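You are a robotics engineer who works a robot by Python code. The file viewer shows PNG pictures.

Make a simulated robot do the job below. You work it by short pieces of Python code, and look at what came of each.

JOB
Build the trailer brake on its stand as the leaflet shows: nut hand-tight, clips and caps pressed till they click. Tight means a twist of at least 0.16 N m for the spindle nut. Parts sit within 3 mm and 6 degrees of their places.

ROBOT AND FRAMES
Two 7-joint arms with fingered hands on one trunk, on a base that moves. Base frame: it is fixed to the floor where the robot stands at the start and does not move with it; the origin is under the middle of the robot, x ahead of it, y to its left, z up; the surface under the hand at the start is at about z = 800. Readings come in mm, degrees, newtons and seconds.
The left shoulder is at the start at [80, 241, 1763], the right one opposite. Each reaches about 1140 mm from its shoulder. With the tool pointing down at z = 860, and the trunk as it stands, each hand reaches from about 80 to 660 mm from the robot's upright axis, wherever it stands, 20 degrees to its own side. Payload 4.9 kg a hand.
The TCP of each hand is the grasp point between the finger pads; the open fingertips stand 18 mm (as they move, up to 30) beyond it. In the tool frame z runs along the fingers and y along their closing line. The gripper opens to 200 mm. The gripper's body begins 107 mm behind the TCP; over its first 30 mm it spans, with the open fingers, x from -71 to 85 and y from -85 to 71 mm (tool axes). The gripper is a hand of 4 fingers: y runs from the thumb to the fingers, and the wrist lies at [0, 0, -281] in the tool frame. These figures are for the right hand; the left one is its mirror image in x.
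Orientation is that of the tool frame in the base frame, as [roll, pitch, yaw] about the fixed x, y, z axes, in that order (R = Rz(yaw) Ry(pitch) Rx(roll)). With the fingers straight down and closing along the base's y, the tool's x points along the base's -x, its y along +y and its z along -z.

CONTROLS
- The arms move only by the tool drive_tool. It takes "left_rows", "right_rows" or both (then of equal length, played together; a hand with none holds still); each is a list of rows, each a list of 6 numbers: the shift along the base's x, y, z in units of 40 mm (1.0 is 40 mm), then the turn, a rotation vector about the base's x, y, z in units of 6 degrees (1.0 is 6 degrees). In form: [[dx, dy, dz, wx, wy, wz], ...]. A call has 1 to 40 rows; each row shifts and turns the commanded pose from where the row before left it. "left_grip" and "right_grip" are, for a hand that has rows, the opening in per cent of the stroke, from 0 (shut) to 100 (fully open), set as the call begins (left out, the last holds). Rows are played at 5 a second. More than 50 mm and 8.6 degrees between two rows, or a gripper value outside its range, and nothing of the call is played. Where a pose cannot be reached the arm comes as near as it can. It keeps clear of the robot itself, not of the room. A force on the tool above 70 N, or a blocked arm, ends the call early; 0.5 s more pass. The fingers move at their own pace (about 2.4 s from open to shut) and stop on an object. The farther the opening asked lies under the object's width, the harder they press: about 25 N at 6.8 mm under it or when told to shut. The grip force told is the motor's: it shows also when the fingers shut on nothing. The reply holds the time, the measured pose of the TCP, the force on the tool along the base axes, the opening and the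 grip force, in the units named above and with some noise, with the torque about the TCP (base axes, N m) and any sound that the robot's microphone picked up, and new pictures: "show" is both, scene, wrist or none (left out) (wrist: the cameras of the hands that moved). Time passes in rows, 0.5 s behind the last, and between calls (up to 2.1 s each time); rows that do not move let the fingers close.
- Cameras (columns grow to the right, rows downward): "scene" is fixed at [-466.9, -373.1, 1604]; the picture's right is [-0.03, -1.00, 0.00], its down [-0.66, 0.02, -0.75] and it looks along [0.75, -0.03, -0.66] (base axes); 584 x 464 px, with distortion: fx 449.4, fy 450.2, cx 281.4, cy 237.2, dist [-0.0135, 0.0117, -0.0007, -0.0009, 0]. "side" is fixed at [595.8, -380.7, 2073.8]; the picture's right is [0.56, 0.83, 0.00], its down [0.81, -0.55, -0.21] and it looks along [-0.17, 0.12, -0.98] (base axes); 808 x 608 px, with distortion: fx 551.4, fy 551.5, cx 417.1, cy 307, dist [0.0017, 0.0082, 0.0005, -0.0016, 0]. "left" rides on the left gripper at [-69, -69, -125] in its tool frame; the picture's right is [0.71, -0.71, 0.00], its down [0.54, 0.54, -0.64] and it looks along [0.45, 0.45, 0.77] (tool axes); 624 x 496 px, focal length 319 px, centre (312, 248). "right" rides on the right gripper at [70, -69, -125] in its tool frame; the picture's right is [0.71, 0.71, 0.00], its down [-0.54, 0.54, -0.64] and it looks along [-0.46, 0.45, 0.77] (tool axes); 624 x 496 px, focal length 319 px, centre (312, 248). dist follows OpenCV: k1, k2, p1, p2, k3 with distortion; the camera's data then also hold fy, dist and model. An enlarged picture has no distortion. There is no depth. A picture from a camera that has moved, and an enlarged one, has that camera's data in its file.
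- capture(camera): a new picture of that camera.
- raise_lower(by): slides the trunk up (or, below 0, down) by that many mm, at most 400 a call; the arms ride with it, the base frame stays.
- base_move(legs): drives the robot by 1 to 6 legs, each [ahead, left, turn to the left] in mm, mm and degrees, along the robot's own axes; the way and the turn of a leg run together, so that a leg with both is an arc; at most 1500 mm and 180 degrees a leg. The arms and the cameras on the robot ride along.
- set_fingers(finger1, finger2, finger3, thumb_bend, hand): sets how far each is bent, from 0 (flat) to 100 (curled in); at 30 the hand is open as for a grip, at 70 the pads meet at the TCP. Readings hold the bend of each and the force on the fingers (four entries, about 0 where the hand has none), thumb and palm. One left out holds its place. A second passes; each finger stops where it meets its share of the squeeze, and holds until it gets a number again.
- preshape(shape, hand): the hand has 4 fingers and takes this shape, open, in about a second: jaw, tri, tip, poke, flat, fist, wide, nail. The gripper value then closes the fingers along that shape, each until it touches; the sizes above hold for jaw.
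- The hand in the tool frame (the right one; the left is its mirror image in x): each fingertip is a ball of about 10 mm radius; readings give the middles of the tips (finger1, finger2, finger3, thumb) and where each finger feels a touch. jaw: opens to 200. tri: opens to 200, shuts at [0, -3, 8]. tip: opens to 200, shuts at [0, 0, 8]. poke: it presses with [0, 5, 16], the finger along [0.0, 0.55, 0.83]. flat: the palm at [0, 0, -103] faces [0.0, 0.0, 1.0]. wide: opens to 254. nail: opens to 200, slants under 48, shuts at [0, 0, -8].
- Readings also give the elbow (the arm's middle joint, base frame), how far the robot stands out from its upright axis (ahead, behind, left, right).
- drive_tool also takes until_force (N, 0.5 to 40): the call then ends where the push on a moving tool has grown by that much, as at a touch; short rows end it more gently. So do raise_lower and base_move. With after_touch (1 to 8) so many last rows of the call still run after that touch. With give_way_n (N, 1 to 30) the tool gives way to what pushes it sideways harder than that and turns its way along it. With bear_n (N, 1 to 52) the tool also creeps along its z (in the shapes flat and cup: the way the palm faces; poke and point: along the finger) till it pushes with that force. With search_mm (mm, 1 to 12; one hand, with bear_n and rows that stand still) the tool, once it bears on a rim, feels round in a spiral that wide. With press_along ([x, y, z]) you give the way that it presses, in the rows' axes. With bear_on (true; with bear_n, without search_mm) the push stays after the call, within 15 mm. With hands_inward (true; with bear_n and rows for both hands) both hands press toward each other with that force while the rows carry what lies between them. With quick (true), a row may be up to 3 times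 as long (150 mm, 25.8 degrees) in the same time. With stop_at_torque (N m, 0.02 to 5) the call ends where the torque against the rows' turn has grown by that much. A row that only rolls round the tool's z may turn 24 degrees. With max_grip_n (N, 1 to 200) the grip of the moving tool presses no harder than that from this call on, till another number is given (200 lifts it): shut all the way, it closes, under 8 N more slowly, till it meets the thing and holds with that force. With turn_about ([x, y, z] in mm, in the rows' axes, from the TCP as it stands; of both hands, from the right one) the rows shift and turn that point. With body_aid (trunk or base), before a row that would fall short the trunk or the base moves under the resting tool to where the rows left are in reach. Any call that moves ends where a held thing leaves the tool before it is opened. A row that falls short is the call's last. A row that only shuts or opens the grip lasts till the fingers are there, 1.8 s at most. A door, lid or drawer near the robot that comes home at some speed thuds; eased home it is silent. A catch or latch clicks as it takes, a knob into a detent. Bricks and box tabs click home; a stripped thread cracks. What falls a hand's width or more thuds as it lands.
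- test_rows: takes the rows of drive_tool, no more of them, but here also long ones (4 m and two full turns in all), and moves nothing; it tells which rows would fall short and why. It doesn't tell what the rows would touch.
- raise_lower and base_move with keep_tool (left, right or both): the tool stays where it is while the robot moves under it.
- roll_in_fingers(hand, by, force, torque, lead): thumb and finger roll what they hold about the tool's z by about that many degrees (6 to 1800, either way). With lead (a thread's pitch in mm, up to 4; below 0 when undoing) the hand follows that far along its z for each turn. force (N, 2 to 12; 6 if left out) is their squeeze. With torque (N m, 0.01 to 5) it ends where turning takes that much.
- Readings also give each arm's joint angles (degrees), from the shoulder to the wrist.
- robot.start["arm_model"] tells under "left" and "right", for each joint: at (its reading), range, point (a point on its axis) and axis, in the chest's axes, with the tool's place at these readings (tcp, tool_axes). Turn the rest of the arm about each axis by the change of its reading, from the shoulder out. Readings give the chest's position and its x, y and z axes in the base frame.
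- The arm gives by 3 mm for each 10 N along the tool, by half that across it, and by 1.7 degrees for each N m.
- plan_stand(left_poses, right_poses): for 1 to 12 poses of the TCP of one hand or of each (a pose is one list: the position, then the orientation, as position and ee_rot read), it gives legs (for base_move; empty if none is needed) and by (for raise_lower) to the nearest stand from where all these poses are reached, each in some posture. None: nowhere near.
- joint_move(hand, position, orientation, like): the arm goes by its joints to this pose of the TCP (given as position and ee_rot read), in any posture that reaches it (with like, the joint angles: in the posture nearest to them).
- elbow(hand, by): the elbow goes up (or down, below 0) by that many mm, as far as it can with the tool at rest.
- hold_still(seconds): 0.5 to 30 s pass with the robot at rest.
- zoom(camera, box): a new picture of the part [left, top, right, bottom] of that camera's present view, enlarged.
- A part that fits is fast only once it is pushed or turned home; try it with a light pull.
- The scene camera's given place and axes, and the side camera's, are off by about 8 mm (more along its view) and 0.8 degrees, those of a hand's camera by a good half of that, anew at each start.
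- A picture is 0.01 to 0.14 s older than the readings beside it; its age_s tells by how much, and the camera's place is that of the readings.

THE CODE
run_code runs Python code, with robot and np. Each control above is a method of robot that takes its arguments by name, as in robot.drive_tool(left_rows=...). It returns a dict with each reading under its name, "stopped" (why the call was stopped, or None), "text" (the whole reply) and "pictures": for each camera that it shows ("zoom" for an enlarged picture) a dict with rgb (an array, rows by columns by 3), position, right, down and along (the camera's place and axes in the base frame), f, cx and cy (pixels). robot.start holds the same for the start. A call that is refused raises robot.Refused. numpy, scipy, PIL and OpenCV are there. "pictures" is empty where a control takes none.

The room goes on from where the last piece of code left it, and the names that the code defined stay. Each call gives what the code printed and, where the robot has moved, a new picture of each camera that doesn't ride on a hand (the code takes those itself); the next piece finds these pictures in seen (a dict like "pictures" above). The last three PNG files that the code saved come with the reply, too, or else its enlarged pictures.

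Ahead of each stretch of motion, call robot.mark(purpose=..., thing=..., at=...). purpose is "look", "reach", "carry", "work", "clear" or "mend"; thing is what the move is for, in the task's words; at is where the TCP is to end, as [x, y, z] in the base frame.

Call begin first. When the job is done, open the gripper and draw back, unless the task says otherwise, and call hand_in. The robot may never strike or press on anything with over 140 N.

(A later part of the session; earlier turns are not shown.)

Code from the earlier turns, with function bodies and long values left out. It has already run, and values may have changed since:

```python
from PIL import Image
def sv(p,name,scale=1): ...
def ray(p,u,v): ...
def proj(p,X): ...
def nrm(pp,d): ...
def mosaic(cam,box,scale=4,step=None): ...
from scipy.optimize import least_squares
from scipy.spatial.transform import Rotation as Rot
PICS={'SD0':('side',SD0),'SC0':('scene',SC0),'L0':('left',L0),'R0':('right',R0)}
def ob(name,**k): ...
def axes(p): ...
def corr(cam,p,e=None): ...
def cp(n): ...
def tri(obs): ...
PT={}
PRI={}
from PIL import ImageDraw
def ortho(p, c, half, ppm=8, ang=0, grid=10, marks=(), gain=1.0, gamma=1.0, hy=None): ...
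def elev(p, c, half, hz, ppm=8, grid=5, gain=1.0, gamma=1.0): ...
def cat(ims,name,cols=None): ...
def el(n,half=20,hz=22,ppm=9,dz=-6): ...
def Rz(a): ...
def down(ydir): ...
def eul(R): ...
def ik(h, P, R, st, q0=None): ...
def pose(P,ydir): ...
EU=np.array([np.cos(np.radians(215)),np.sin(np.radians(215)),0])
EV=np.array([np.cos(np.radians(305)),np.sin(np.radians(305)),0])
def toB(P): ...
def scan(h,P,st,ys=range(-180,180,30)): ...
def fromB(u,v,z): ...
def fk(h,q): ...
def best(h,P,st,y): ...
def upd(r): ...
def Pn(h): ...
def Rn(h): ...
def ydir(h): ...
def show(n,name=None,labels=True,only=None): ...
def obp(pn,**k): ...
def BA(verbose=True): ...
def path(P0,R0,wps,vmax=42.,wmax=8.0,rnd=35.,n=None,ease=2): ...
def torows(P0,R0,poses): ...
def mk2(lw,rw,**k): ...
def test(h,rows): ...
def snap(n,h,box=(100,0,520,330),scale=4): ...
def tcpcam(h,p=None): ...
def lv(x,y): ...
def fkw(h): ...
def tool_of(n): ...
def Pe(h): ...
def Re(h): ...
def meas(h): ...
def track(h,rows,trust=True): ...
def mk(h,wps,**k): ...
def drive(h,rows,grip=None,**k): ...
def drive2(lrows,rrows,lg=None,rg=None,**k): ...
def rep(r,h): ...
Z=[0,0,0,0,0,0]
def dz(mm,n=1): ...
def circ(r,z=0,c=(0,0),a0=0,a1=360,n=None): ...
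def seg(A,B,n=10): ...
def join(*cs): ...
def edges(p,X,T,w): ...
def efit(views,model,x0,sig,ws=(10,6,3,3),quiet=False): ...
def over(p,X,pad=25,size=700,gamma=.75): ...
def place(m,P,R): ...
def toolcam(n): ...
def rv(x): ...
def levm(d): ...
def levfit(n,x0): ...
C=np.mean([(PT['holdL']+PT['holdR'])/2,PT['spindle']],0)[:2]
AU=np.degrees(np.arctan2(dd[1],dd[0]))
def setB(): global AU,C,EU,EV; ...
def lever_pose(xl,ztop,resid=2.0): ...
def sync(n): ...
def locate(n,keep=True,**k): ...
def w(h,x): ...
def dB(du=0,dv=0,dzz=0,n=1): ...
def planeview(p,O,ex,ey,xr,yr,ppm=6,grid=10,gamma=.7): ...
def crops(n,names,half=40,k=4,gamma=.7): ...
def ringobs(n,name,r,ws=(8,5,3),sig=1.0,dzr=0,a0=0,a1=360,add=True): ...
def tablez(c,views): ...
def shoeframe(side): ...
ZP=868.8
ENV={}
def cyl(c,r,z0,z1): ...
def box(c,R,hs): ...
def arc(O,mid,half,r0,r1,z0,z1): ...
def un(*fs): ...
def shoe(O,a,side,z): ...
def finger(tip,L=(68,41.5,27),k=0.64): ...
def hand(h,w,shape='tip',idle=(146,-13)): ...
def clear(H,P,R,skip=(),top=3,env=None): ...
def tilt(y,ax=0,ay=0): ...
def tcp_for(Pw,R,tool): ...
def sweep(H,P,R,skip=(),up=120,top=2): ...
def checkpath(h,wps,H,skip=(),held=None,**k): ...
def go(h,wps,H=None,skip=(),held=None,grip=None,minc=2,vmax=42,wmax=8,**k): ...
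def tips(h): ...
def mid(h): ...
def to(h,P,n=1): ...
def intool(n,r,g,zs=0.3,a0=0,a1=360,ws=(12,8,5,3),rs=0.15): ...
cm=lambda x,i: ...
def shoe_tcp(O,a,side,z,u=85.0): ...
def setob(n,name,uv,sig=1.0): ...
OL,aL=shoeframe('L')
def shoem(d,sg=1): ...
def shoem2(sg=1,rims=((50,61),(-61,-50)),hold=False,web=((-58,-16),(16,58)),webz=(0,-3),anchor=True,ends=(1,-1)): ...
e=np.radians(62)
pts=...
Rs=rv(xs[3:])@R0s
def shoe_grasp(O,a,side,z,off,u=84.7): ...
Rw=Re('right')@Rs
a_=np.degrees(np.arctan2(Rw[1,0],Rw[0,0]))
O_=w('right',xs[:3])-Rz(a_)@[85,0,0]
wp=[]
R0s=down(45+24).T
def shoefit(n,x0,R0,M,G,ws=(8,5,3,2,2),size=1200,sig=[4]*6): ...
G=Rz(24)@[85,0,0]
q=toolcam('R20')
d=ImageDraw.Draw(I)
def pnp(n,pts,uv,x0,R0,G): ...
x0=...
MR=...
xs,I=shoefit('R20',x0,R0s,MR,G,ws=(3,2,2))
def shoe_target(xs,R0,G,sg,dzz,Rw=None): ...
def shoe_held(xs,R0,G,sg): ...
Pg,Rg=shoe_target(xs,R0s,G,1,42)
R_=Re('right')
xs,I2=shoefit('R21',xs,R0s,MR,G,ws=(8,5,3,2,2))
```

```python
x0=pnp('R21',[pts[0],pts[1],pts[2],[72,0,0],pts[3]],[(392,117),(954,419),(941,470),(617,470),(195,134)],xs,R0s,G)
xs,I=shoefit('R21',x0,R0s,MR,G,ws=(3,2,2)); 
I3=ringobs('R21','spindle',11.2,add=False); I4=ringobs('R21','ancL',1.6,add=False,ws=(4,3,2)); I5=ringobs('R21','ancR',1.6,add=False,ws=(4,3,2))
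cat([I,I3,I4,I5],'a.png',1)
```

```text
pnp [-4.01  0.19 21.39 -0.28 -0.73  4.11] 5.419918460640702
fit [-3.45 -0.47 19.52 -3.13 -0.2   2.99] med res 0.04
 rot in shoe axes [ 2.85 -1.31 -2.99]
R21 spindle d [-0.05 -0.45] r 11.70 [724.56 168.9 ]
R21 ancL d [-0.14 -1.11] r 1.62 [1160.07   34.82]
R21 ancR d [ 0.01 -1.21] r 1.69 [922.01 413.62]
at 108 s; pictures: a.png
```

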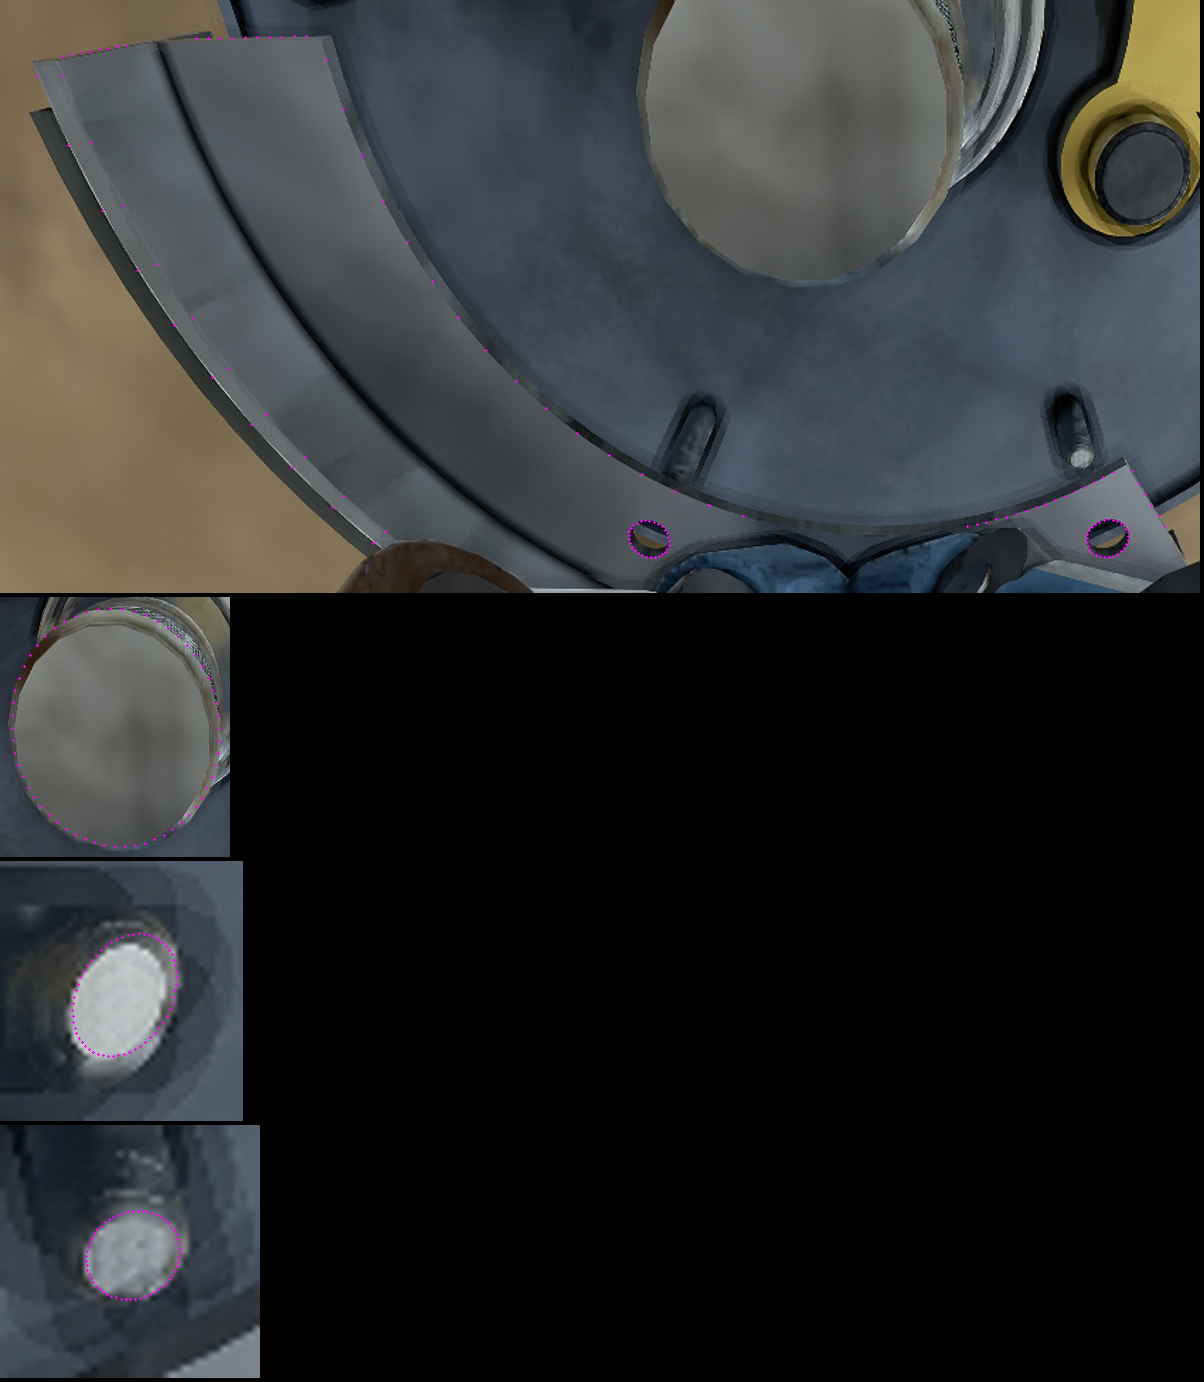

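```python
locate('R21',ancR=(922,413.5),ancL=(1159.6,35.2),sprR=(1149,461),capR=(516,759,1.5),spindle=(722.5,173,3))
Pg,Rg=shoe_target(xs,R0s,G,1,27.5); print(Pg-Pe('right'))
robot.mark(purpose='carry',thing='right brake shoe',at=(Pg-[0,0,22]).tolist())
drive('right',mk('right',[(Pg,Rg)],n=3))
snap('R22','right',box=(0,0,624,400),scale=2.5); xs,I=shoefit('R22',xs,R0s,MR,G,ws=(5,3,2,2)); show('R22','a.png',only=['ancL','ancR','holdR','sprR','spindle','capR'])
```

```text
locate R21 [-0.09 -0.66 -0.32  0.11 -0.08 -0.02] res [-0.7  0.6  0.5 -0.5 -0.9 -0.8 -0.3 -0.2  0.9  0.5]
sync right by [0.92 0.99 0.24] [0.2  0.03 0.3 ]
[ -1.    -0.82 -14.65]
right t=108.7 P [ 309.1 -387.   927.2] rot [-177.2, 0.0, 16.6] F [-0.7, 1.1, -2.3] T [-0.03, -0.03, 0.02] w 9.5 gf 25.1 ff [29.1, 27.1, 29.4, 0.1, 30.8, 0.0] 
    q [4.1, -5.4, -11.7, 101.7, 0.2, -99.0, 26.6] tips [[9.3, -0.4, 5.8], [-2.1, 12.7, 7.1], [-12.5, 0.7, 6.0], [-0.1, -14.0, 7.6]] chest 1653.3
   | right_touch: [[5.7, 2.0, 5.4], [1.3, 6.7, 6.9], [-7.1, -1.8, 6.5], [-3.3, -7.9, 7.9]] | right joints allow a turn about the tool's z of: [150.0, -200.0]
   est right [ 311.21 -385.37  928.69] meas [ 309.91 -386.35  927.87] rot err [-0.35  0.22 -0.33]
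R22 cam in tool [  71.53  -69.77 -126.34]
fit [-3.41 -0.47 19.55 -3.3   0.    2.79] med res 0.02
 rot in shoe axes [ 3.08 -1.18 -2.79]
at 109 s; pictures: scene, side, a.png
```

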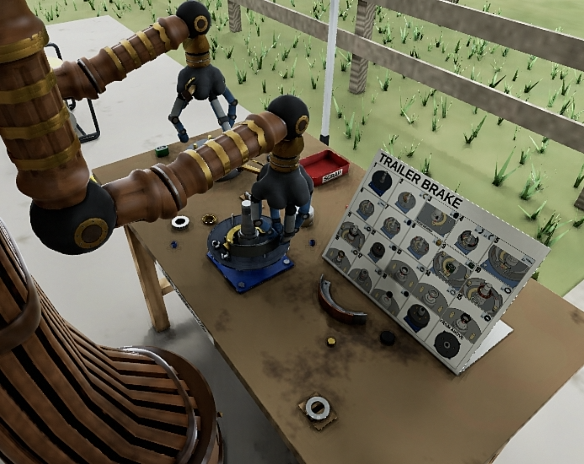

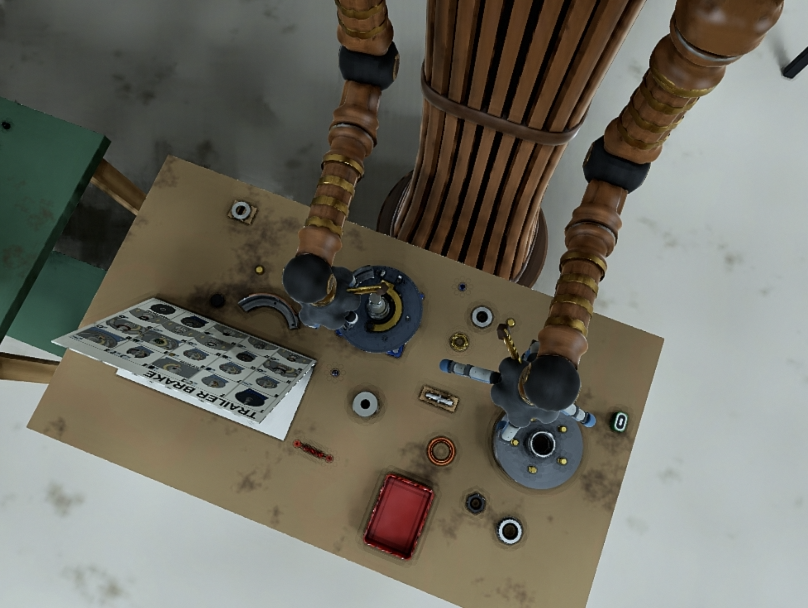

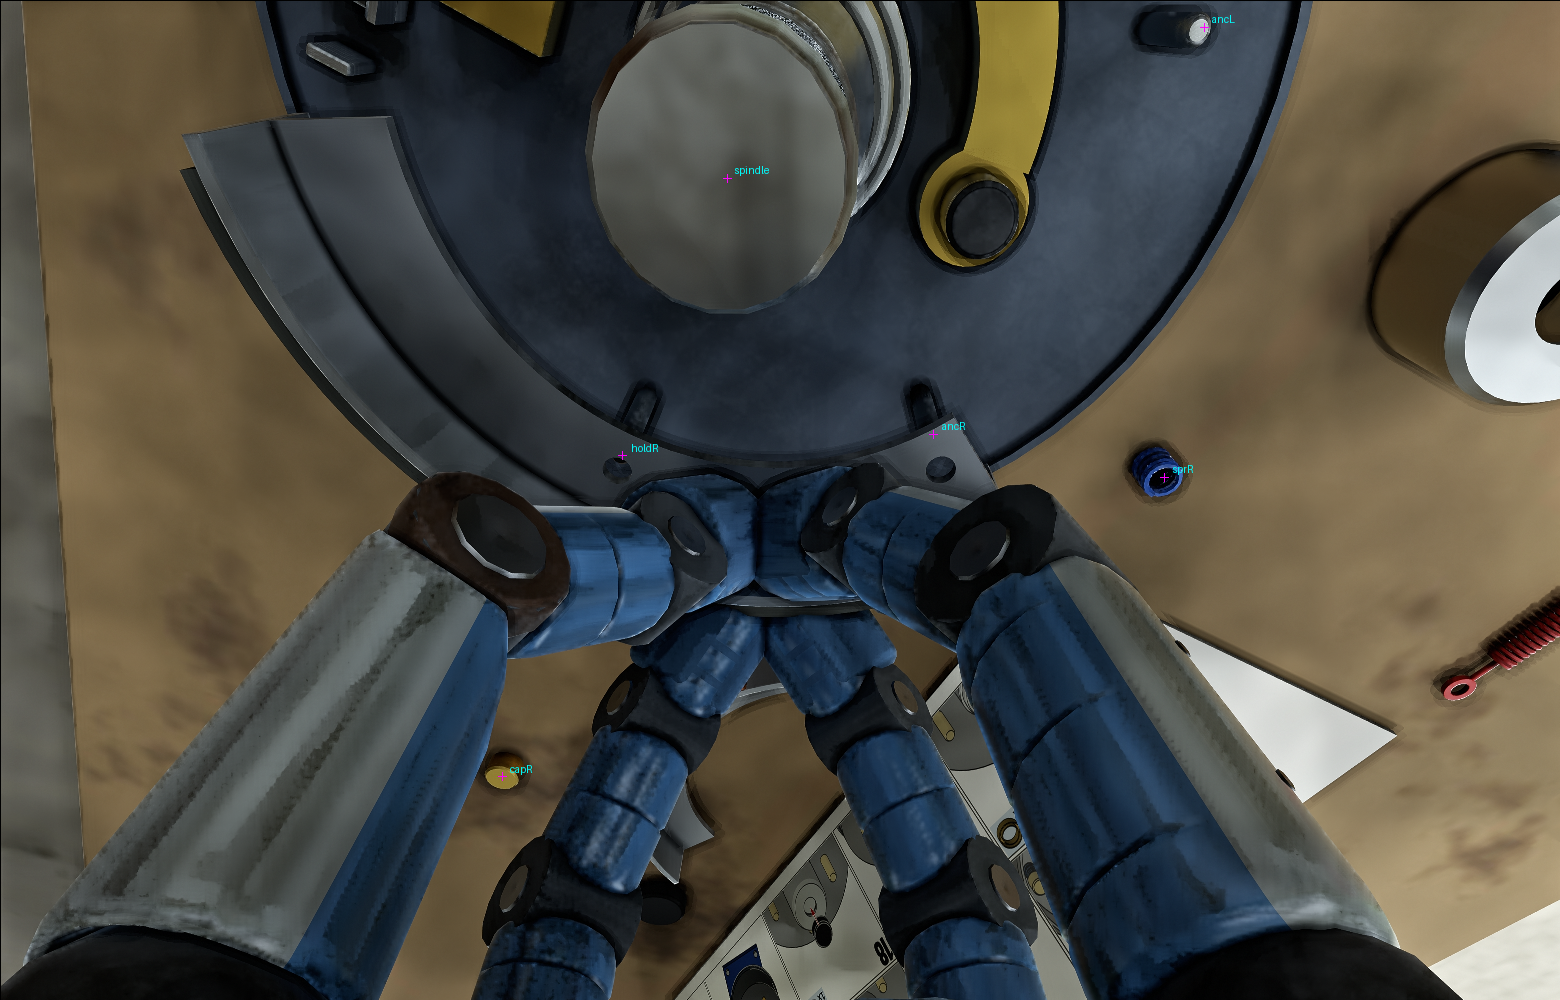

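```python
def vert(n,uv,xy): return tri([(cp(n),uv),({'position':np.array([xy[0],xy[1],2000.]),'along':np.array([0,0,-1.]),'right':np.zeros(3),'down':np.zeros(3),'cx':0,'cy':0,'f':1},(0,0))])
PT['cliptop']=vert('R21',(966,213),PT['pivot']); print(PT['cliptop']); obp('R21',cliptop=(966,213)); PRI['cliptop']=(PT['cliptop'].copy(),np.array([.7,.7,.7]))
locate('R22',ancL=(1198,31),spindle=(718,164,3),sprR=(1163,480),capR=(502,778,1.5),cliptop=(982,218))
def holes(h,xs,R0,G,sg):
    Rs=rv(xs[3:])@R0; side='R' if sg>0 else 'L'; out=[]
    for nm,pp in(('hold',[sg*72,0,-1.5]),('anc',[sg*40.35,59.5,-1.5])):
        d=w(h,xs[:3]+Rs@(np.array(pp)-G))-PT[nm+side]; out.append(d); print(nm,'hole-pin (u,v,z)',np.array([d@EU,d@EV,d[2]]))
    return out
holes('right',xs,R0s,G,1)
Pg,Rg=shoe_target(xs,R0s,G,1,26); print(Pg-Pe('right'),np.degrees(Rot.from_matrix(Rg@Re('right').T).as_rotvec()))
rows=torows(Pe('right'),Re('right'),[(Pg,Rg)])+dz(-6,4)+dz(-15,8)
drive('right',rows,until_force=5)
p=snap('R23','right',box=(120,100,500,280),scale=3.5); sv(p,'a.png')
```

```text
[ 377.71 -349.75  888.51]
locate R22 [ 0.72  0.73 -0.24  0.19 -0.01 -0.07] res [ 0.7 -2.7  0.7  3.7 -0.7 -1.4 -0.8 -0.5 -0.4  2.4]
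sync right by [ 0.13 -0.68  0.16] [ 0.22 -0.   -0.03]
hold hole-pin (u,v,z) [0.43 0.67 4.33]
anc hole-pin (u,v,z) [ 0.55  0.71 14.11]
[ 0.06  0.73 -1.55] [0.24 0.03 0.16]
right t=111.8 P [ 310.  -386.3  906.4] rot [-176.7, 0.0, 16.9] F [-0.5, 0.4, -2.1] T [-0.07, -0.03, 0.0] w 10.3 gf 25.2 ff [30.0, 28.4, 29.7, 0.0, 31.9, 0.0] 
    q [4.1, -5.2, -11.6, 98.4, 0.5, -96.2, 26.0] tips [[9.3, -0.4, 5.8], [-2.1, 12.7, 7.1], [-12.5, 0.7, 6.0], [-0.1, -14.0, 7.6]] chest 1653.2
   | right_touch: [[6.0, 2.2, 5.6], [0.7, 7.7, 6.4], [-7.0, -1.5, 6.8], [-2.8, -8.3, 6.8]] | right joints allow a turn about the tool's z of: [150.0, -200.0]
   est right [ 311.32 -385.34  906.28] meas [ 310.62 -385.55  906.12] rot err [0.01 0.03 0.24]
R23 cam in tool [  70.66  -70.27 -124.56]
at 112 s; pictures: scene, side, a.png
```

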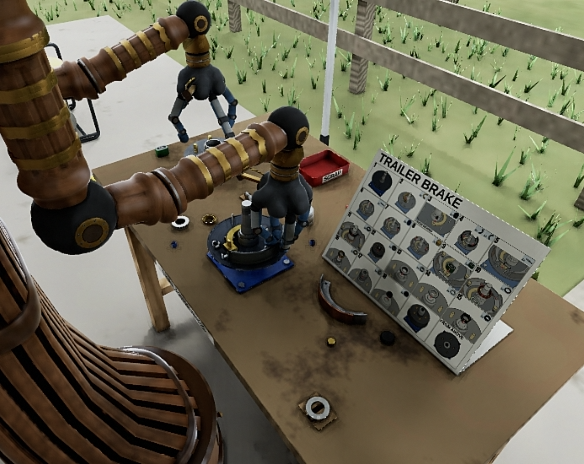

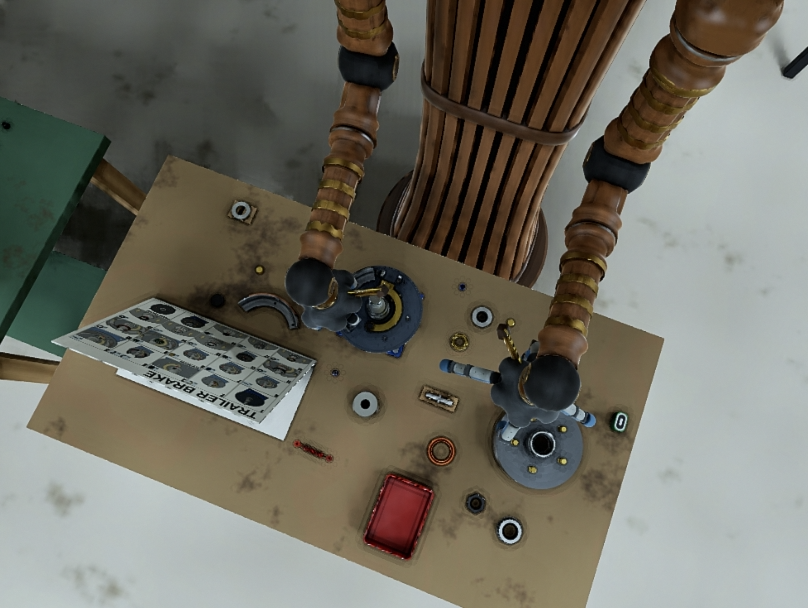

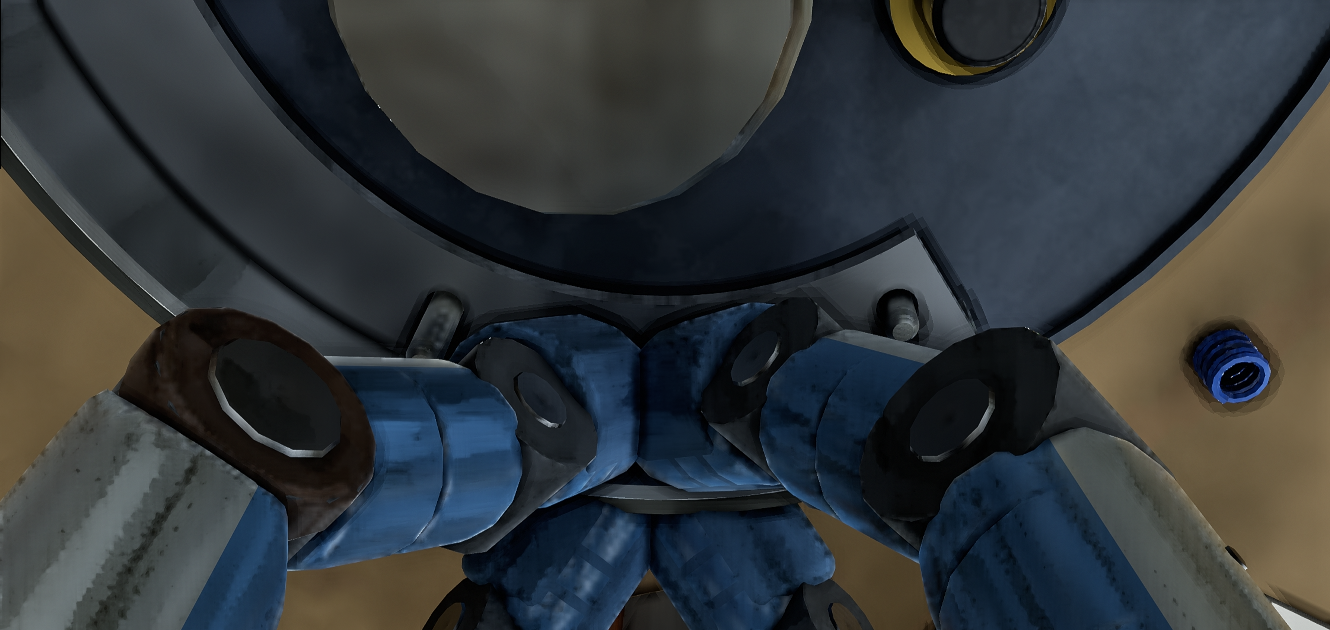

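```python
drive('right',dz(-7,4),until_force=4)
ENV['shoeR']=shoe(C,AU,'R',ZP)
robot.mark(purpose='clear',thing='right brake shoe',at=(Pe('right')+[0,0,45]).tolist())
drive('right',[Z],grip=11,max_grip_n=200)
PpL,angL=shoe_grasp(OL,aL,'L',833.6,24); print(PpL,angL,sweep(hand('right',32,'jaw'),PpL,down(angL-45),top=3))
P0=Pe('right')
robot.mark(purpose='reach',thing='left brake shoe',at=PpL.tolist())
go('right',[(P0+[0,0,45],None),(P0+[0,0,55]+35*EU,Rz(15)@down(-73)),(PpL+[0,0,95],down(angL-55)),(PpL+[0,0,42],down(angL-45))],hand('right',26,'jaw'),skip=('shoeR','holdR'),grip=15,vmax=30)
snap('R24','right',box=(0,0,624,400),scale=2.5); show('R24','a.png')
snap('SC1','scene',box=(200,190,297,290),scale=8); sv(PICS['SC1'][1],'b.png')
```

```text
right t=113.2 P [ 309.4 -385.3  901.2] rot [-176.7, 0.0, 16.9] F [0.6, -1.0, -0.6] T [-0.11, -0.06, 0.0] w 9.9 gf 24.9 ff [30.9, 29.4, 30.3, 0.1, 32.8, 0.0] 
    q [4.1, -5.2, -11.6, 97.8, 0.5, -95.5, 26.0] tips [[9.3, -0.4, 5.8], [-2.1, 12.7, 7.1], [-12.5, 0.7, 6.0], [-0.1, -14.0, 7.6]] chest 1653.1
STOPPED stopped in row 4 (right hand): the force on the tool changed by as much as was asked; the commanded pose now lies on the row's line, as far along as the tool got
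   | right_touch: [[6.0, 1.7, 5.9], [0.8, 7.0, 7.7], [-6.8, -2.1, 7.1], [-2.4, -7.8, 6.7]] | right joints allow a turn about the tool's z of: [150.0, -200.0] | stopped in row 4 (right hand): the force on the tool changed by as much as was asked; the commanded pose now lies on the row's line, as far along as the tool got
   est right [ 309.9  -384.89  901.33] meas [ 309.9  -384.89  901.33] rot err [-0.02  0.04  0.24]
right t=114.7 P [ 309.3 -385.3  901.6] rot [-176.6, -0.1, 16.9] F [0.4, 0.3, -0.2] T [0.04, 0.01, 0.01] w 21.4 gf 0.0 ff [0.5, 0.0, 0.0, 0.0, 0.0, 0.0] 
    q [4.1, -5.1, -11.6, 97.8, 0.6, -95.7, 26.0] tips [[19.1, 0.5, 7.3], [-0.3, 19.6, 8.3], [-20.5, 1.2, 7.6], [0.3, -19.6, 8.3]] chest 1653.2
   | left_mean force: [-0.1, 0.18, -0.01] | right_mean force: [0.31, -0.26, -0.05] | right_touch: [[16.6, 5.0, 19.1], -, -, -] | right joints allow a turn about the tool's z of: [150.0, -200.0]
   est right [ 310.06 -385.13  901.67] meas [ 310.27 -385.46  902.12] rot err [ 0.15 -0.01  0.21]
[ 219.16 -478.99  833.6 ] 100.73379848374847 [(1.0, 'shoeL', 'th'), (14.2, 'table', 'f2'), (35.4, 'plate', 'f2')]
path 21 rows [(4.4, 'ancR', '+x', 0), (10.4, 'plate', 'f2', 0), (25.3, 'clip', '+x', 0), (26.5, 'shoeL', '-x', 20)]
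right t=119.4 P [ 219.1 -480.2  874.2] rot [-180.0, -0.5, 145.9] F [0.8, 0.6, 0.4] T [-0.01, 0.0, -0.03] w 29.7 gf 0.0 ff [0.0, 0.1, 0.1, 0.1, 0.0, 0.0] 
    q [2.4, -3.5, 5.3, 92.5, 0.1, -89.4, -118.1] tips [[25.8, 0.4, 7.7], [0.4, 23.3, 7.8], [-25.1, 0.0, 8.3], [-0.4, -23.7, 8.6]] chest 1653.2
   | right joints allow a turn about the tool's z of: [290.0, -50.0]
   est right [ 219.88 -479.46  875.16] meas [ 220.12 -479.62  875.02] rot err [0.25 0.36 0.19]
R24 cam in tool [  68.49  -67.24 -126.51]
at 119 s; pictures: scene, side, a.png, b.png
```

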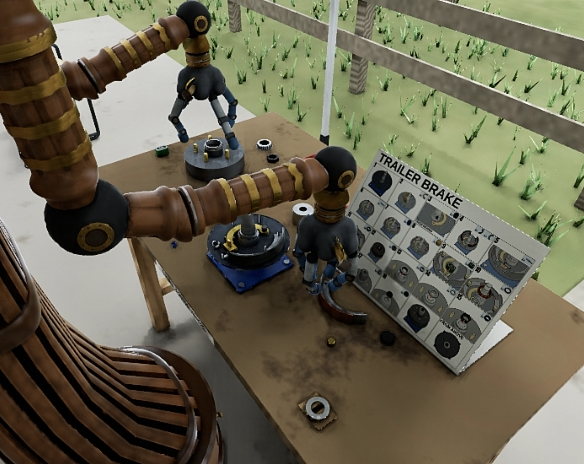

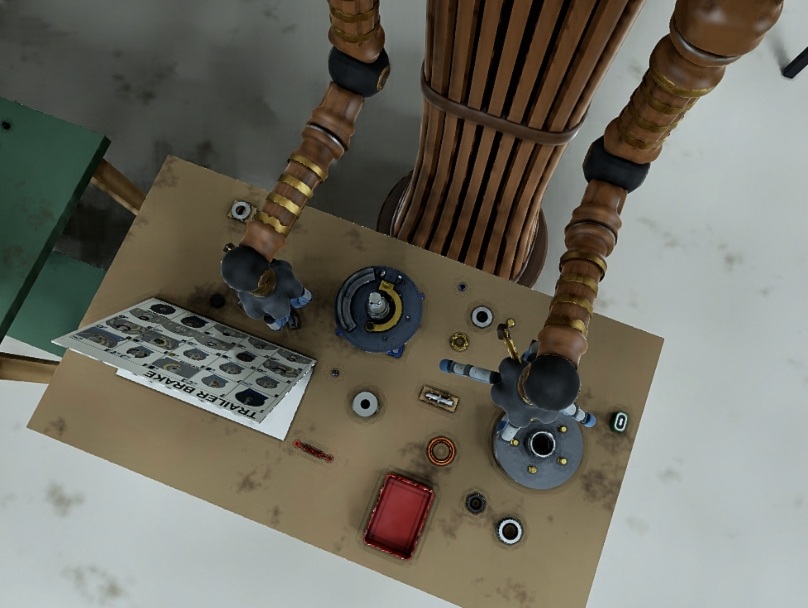

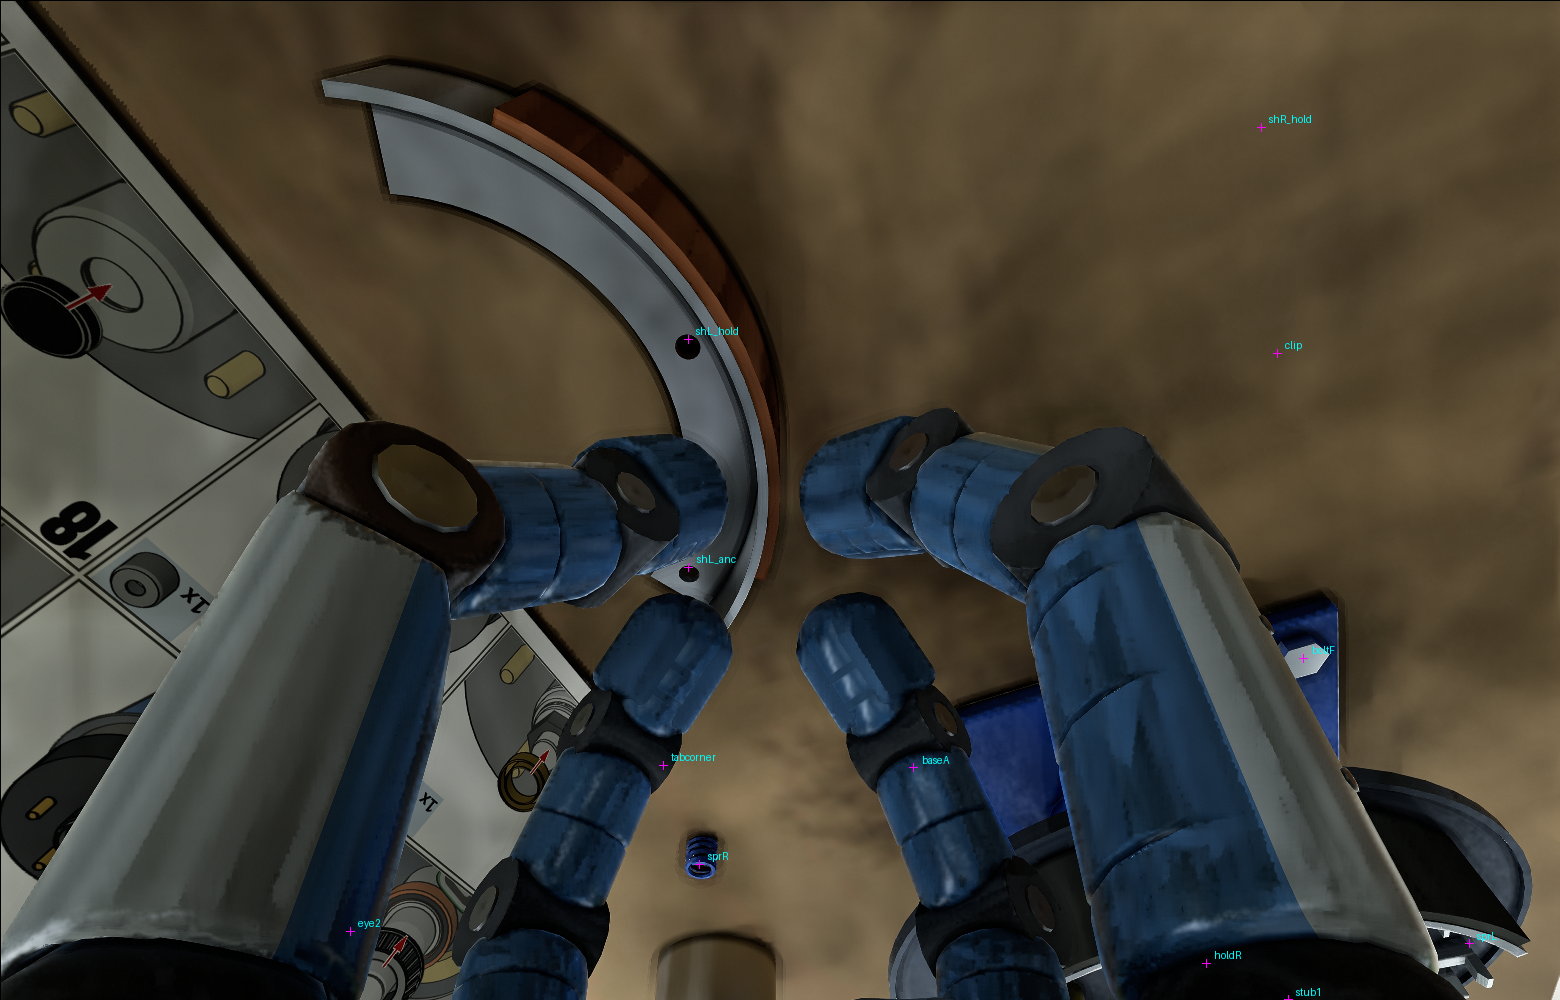

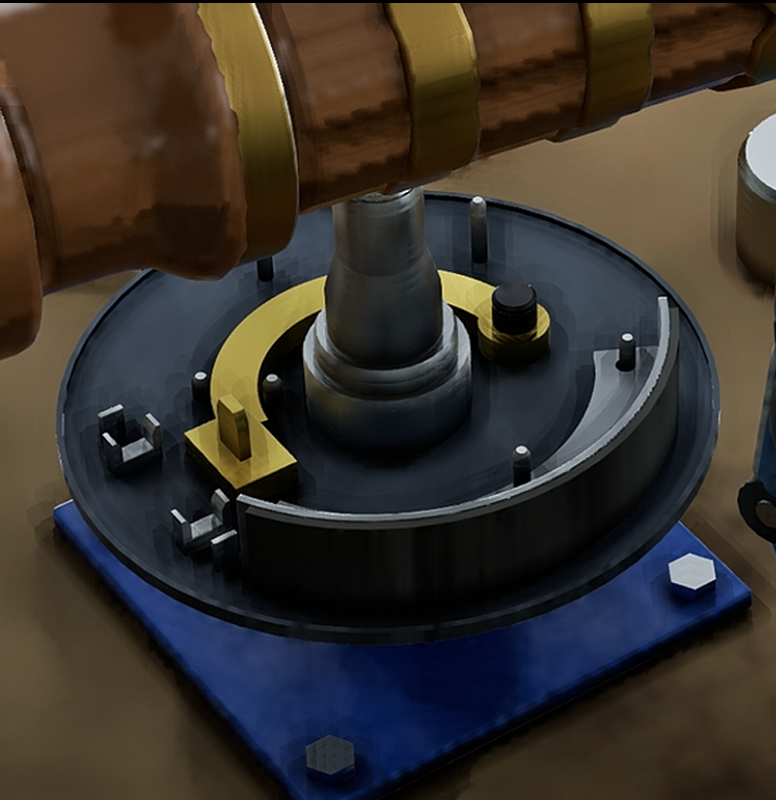

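```python
locate('R24',shL_hold=(687.5,347),shL_anc=(689,574),sprR=(701,869,1.5),boltF=(1303,661,2))
R0l2=down(180-24-45).T; GL=Rz(-24)@[-85,0,0]
ML=shoem2(-1,rims=((-60,0),),web=((-60,0),),webz=(0,),anchor=False,hold=True,ends=())
ML=join(ML,seg([-63*np.cos(e),-63*np.sin(e),0],[-76*np.cos(e),-76*np.sin(e),0],10),seg([-82.2*np.cos(e),-82.2*np.sin(e),19.25],[-84.8*np.cos(e),-84.8*np.sin(e),19.25],4))
PpL,angL=shoe_grasp(OL,aL,'L',833.9,24)
robot.mark(purpose='reach',thing='left brake shoe',at=PpL.tolist())
drive('right',mk('right',[(PpL+[0,0,20],down(angL-45))],vmax=10)+dz(-20,4),until_force=4)
drive('right',[Z]*5,grip=0,max_grip_n=25)
robot.mark(purpose='carry',thing='left brake shoe',at=(Pe('right')+[0,0,60]).tolist())
drive('right',dz(5,1)+dz(55,3))
snap('R25','right',box=(0,0,624,340),scale=2.5)
q=toolcam('R25'); I=Image.fromarray(q['rgb']); d=ImageDraw.Draw(I)
for u,v in proj(q,place(ML,np.array([0,0,20.5])-R0l2@GL,R0l2)[0]): d.ellipse([u-1,v-1,u+1,v+1],fill=(255,0,255))
I.save('a.png')
```

```text
locate R24 [ 0.1  -1.37 -0.21  0.08 -0.02  0.07] res [ 0.6 -0.3 -0.3 -0.6 -0.7 -0.4  0.1  0.8]
sync right by [-0.09  0.24 -0.16] [-0.01  0.03 -0.05]
right t=121.8 P [ 219.9 -480.   835.5] rot [179.7, -0.1, 145.9] F [0.7, -0.4, 0.1] T [-0.01, 0.02, 0.0] w 29.7 gf 0.0 ff [0.0, 0.0, 0.0, 0.1, 0.0, 0.0] 
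    q [2.5, -2.7, 5.5, 86.0, 0.5, -83.4, -118.5] tips [[25.8, 0.4, 7.7], [0.4, 23.3, 7.8], [-25.1, 0.0, 8.3], [-0.4, -23.7, 8.6]] chest 1653.2
   | right joints allow a turn about the tool's z of: [290.0, -50.0]
   est right [ 219.22 -479.08  833.99] meas [ 219.64 -479.79  834.64] rot err [ 0.3  -0.1   0.15]
right t=123.4 P [ 218.7 -479.4  833.8] rot [179.7, -0.1, 145.9] F [-0.4, -0.3, 0.1] T [-0.01, -0.04, 0.01] w 9.6 gf 17.2 ff [16.0, 16.1, 14.6, 0.0, 19.4, 0.0] 
    q [2.5, -2.8, 5.5, 85.9, 0.5, -83.3, -118.5] tips [[13.1, 2.1, 7.1], [1.0, 14.2, 6.9], [-10.6, -1.8, 6.4], [0.1, -11.6, 6.4]] chest 1653.2
   | left_mean force: [0.0, -0.09, 0.01] | right_mean force: [0.17, -0.12, 0.05] | right_touch: [[6.2, 0.3, 6.2], [-1.8, 9.0, 7.2], [-6.3, 0.3, 5.7], [2.2, -8.0, 6.0]] | right joints allow a turn about the tool's z of: [290.0, -50.0]
   est right [ 219.19 -479.02  833.98] meas [ 218.99 -478.63  833.95] rot err [ 0.32 -0.1   0.2 ]
right t=124.8 P [ 220.8 -479.8  894.3] rot [179.7, 0.1, 146.0] F [-0.8, 0.2, -1.6] T [0.04, -0.04, 0.03] w 10.1 gf 25.0 ff [23.8, 22.5, 22.6, 0.0, 26.0, 0.0] 
    q [2.5, -4.0, 5.6, 95.8, 0.8, -91.8, -118.5] tips [[13.1, 2.1, 7.1], [1.0, 13.6, 6.7], [-9.9, -1.5, 5.5], [0.1, -11.6, 6.4]] chest 1653.2
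   | right_touch: [[7.6, -0.8, 7.6], [-0.5, 7.7, 7.2], [-6.2, 0.7, 6.1], [1.5, -7.1, 7.3]] | right joints allow a turn about the tool's z of: [290.0, -50.0]
   est right [ 219.4  -479.1   893.97] meas [ 220.48 -479.46  893.92] rot err [ 0.26 -0.34  0.23]
R25 cam in tool [  70.46  -69.46 -123.89]
at 125 s; pictures: scene, side, a.png
```

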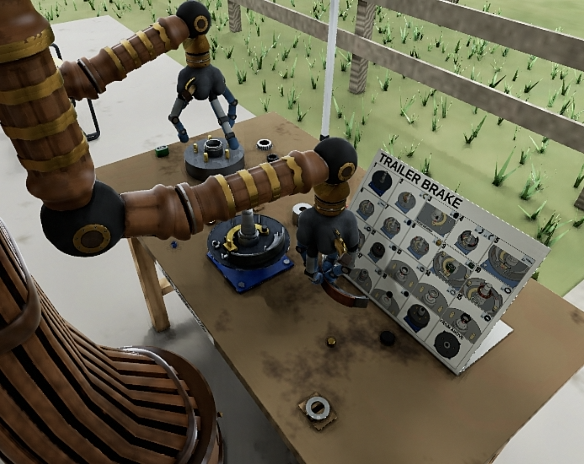

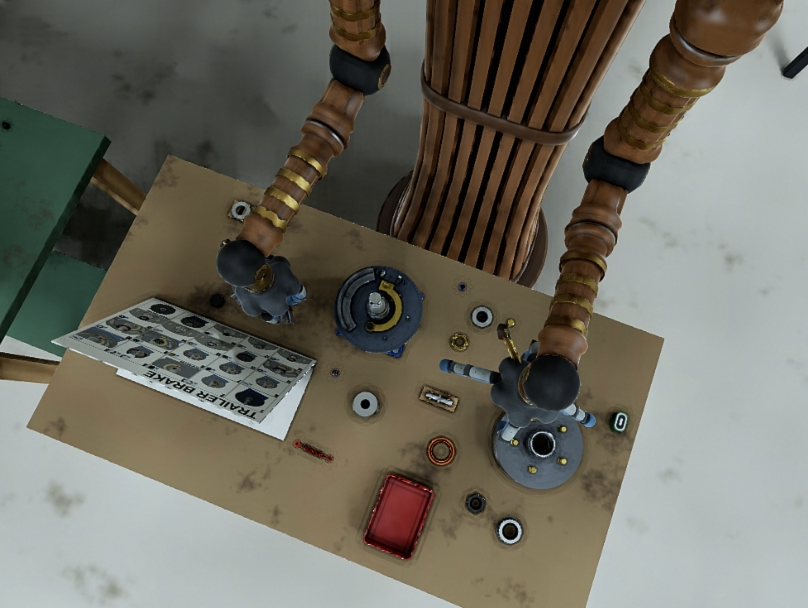

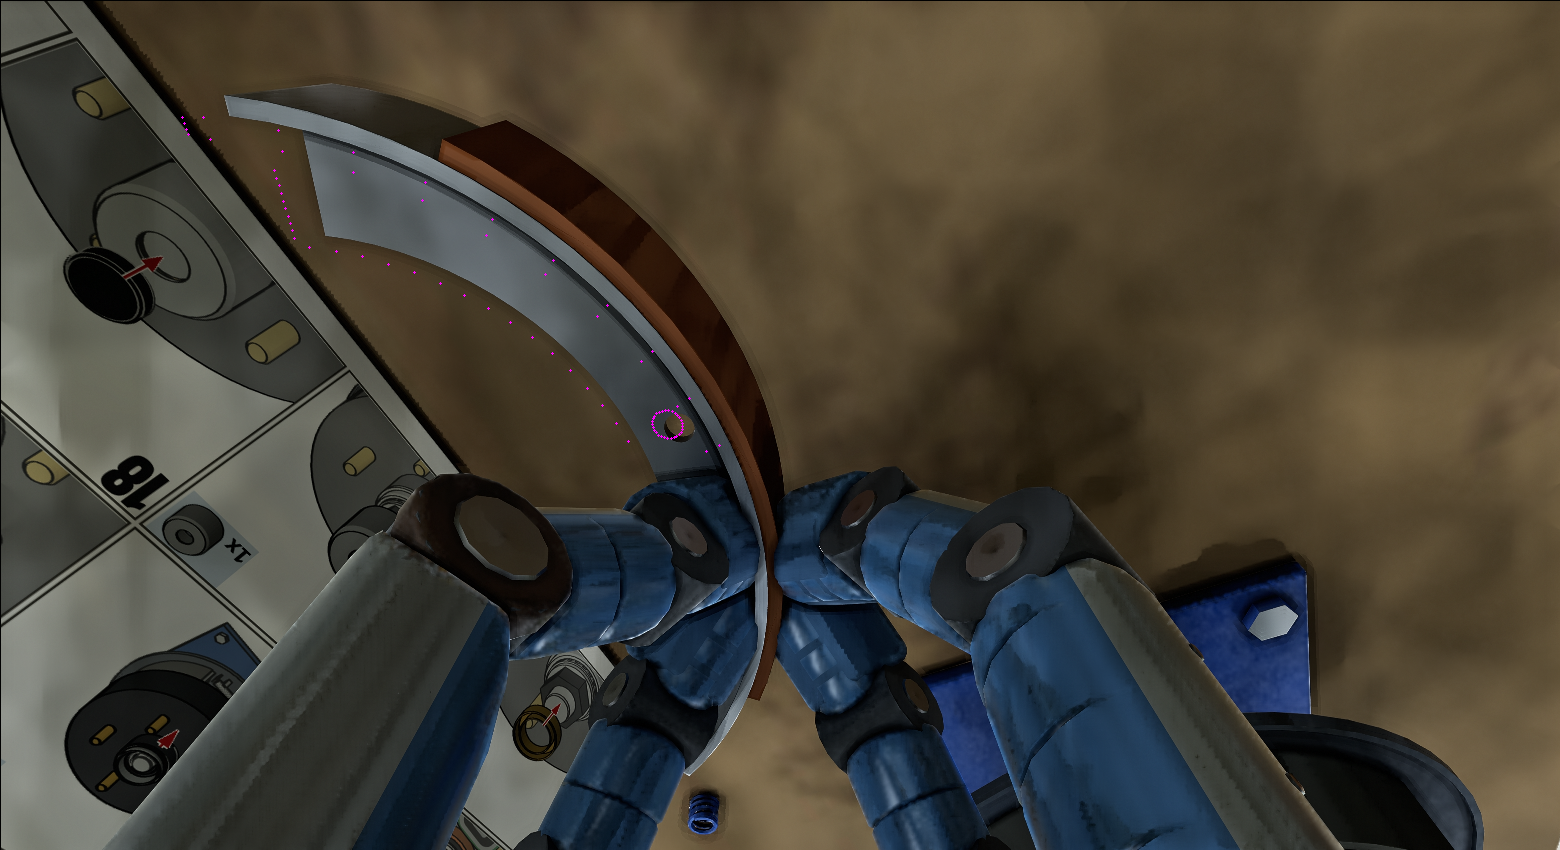

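```python
ce,se=np.cos(e),np.sin(e)
ptsL=[[-63*ce,-63*se,0],[-82.2*ce,-82.2*se,19.25],[-84.8*ce,-84.8*se,19.25],[-72,0,0],[-84.8*ce,84.8*se,19.25]]
x0=pnp('R25',ptsL,[(325,235),(229,115),(225,96),(680,427),(689,775)],np.array([0,0,20.5,0,0,0]),R0l2,GL)
ML=join(ML,circ(84.8,19.25,(0,0),180-61,180-46,12),circ(84.8,19.25,(0,0),180-44,180-2,12))
xsl,I=shoefit('R25',x0,R0l2,ML,GL,ws=(3,2,2),size=700)
ENV.pop('shoeL',None)
Pg,Rg=shoe_target(xsl,R0l2,GL,-1,46); print(Pg,eul(Rg))
robot.mark(purpose='carry',thing='left brake shoe',at=Pg.tolist())
R_=Re('right')
go('right',[(fromB(185,50,1000),Rz(-15)@R_),(fromB(100,50,1035),Rz(-40)@R_),(Pg+[0,0,85],Rg),(Pg,None)],hand('right',4,'jaw'),held=shoe_held(xsl,R0l2,GL,-1),vmax=30,wmax=8,minc=6)
snap('R26','right',box=(0,0,624,400),scale=2.5); xsl,I2=shoefit('R26',xsl,R0l2,ML,GL,ws=(10,6,4,3,2,2),size=700); cat([I,I2],'b.png'); show('R26','a.png')
```

```text
pnp [-0.38  2.05 20.09 -2.64 -1.51  1.98] 1.4971115049132209
fit [-0.49  2.   19.63 -2.96 -1.57  1.95] med res 0.12
 rot in shoe axes [ 3.33 -0.41 -1.95]
[ 434.1  -295.6   947.51] [-177.07   -1.62   57.78]
path 18 rows [(14.4, 'holdL', 'held', 17), (18.4, 'spindle', 'held', 11), (23.5, 'ancL', 'held', 17), (34.2, 'forks', 'held', 17)]
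right t=128.9 P [ 434.5 -296.8  946.6] rot [-176.6, -1.6, 57.7] F [0.5, 0.5, -2.0] T [-0.05, -0.04, -0.01] w 10.0 gf 24.8 ff [30.6, 23.9, 26.2, 0.0, 30.3, 0.0] 
    q [-12.4, 1.6, -16.1, 96.9, 2.4, -101.6, 6.7] tips [[11.2, 0.5, 7.1], [2.3, 12.6, 5.8], [-10.6, -0.5, 5.7], [0.1, -11.6, 6.4]] chest 1653.2
   | right_touch: [[6.9, -2.1, 6.6], [-1.2, 8.6, 7.3], [-6.1, 2.0, 5.7], [4.1, -8.8, 7.0]] | right joints allow a turn about the tool's z of: [160.0, -180.0]
   est right [ 434.34 -295.82  946.73] meas [ 434.39 -295.87  946.56] rot err [ 0.23  0.4  -0.12]
R26 cam in tool [  70.84  -70.37 -124.82]
fit [-0.85  0.88 17.5  -2.36 -1.2   2.88] med res 0.06
 rot in shoe axes [ 2.63 -0.28 -2.88]
at 129 s; pictures: scene, side, b.png, a.png
```

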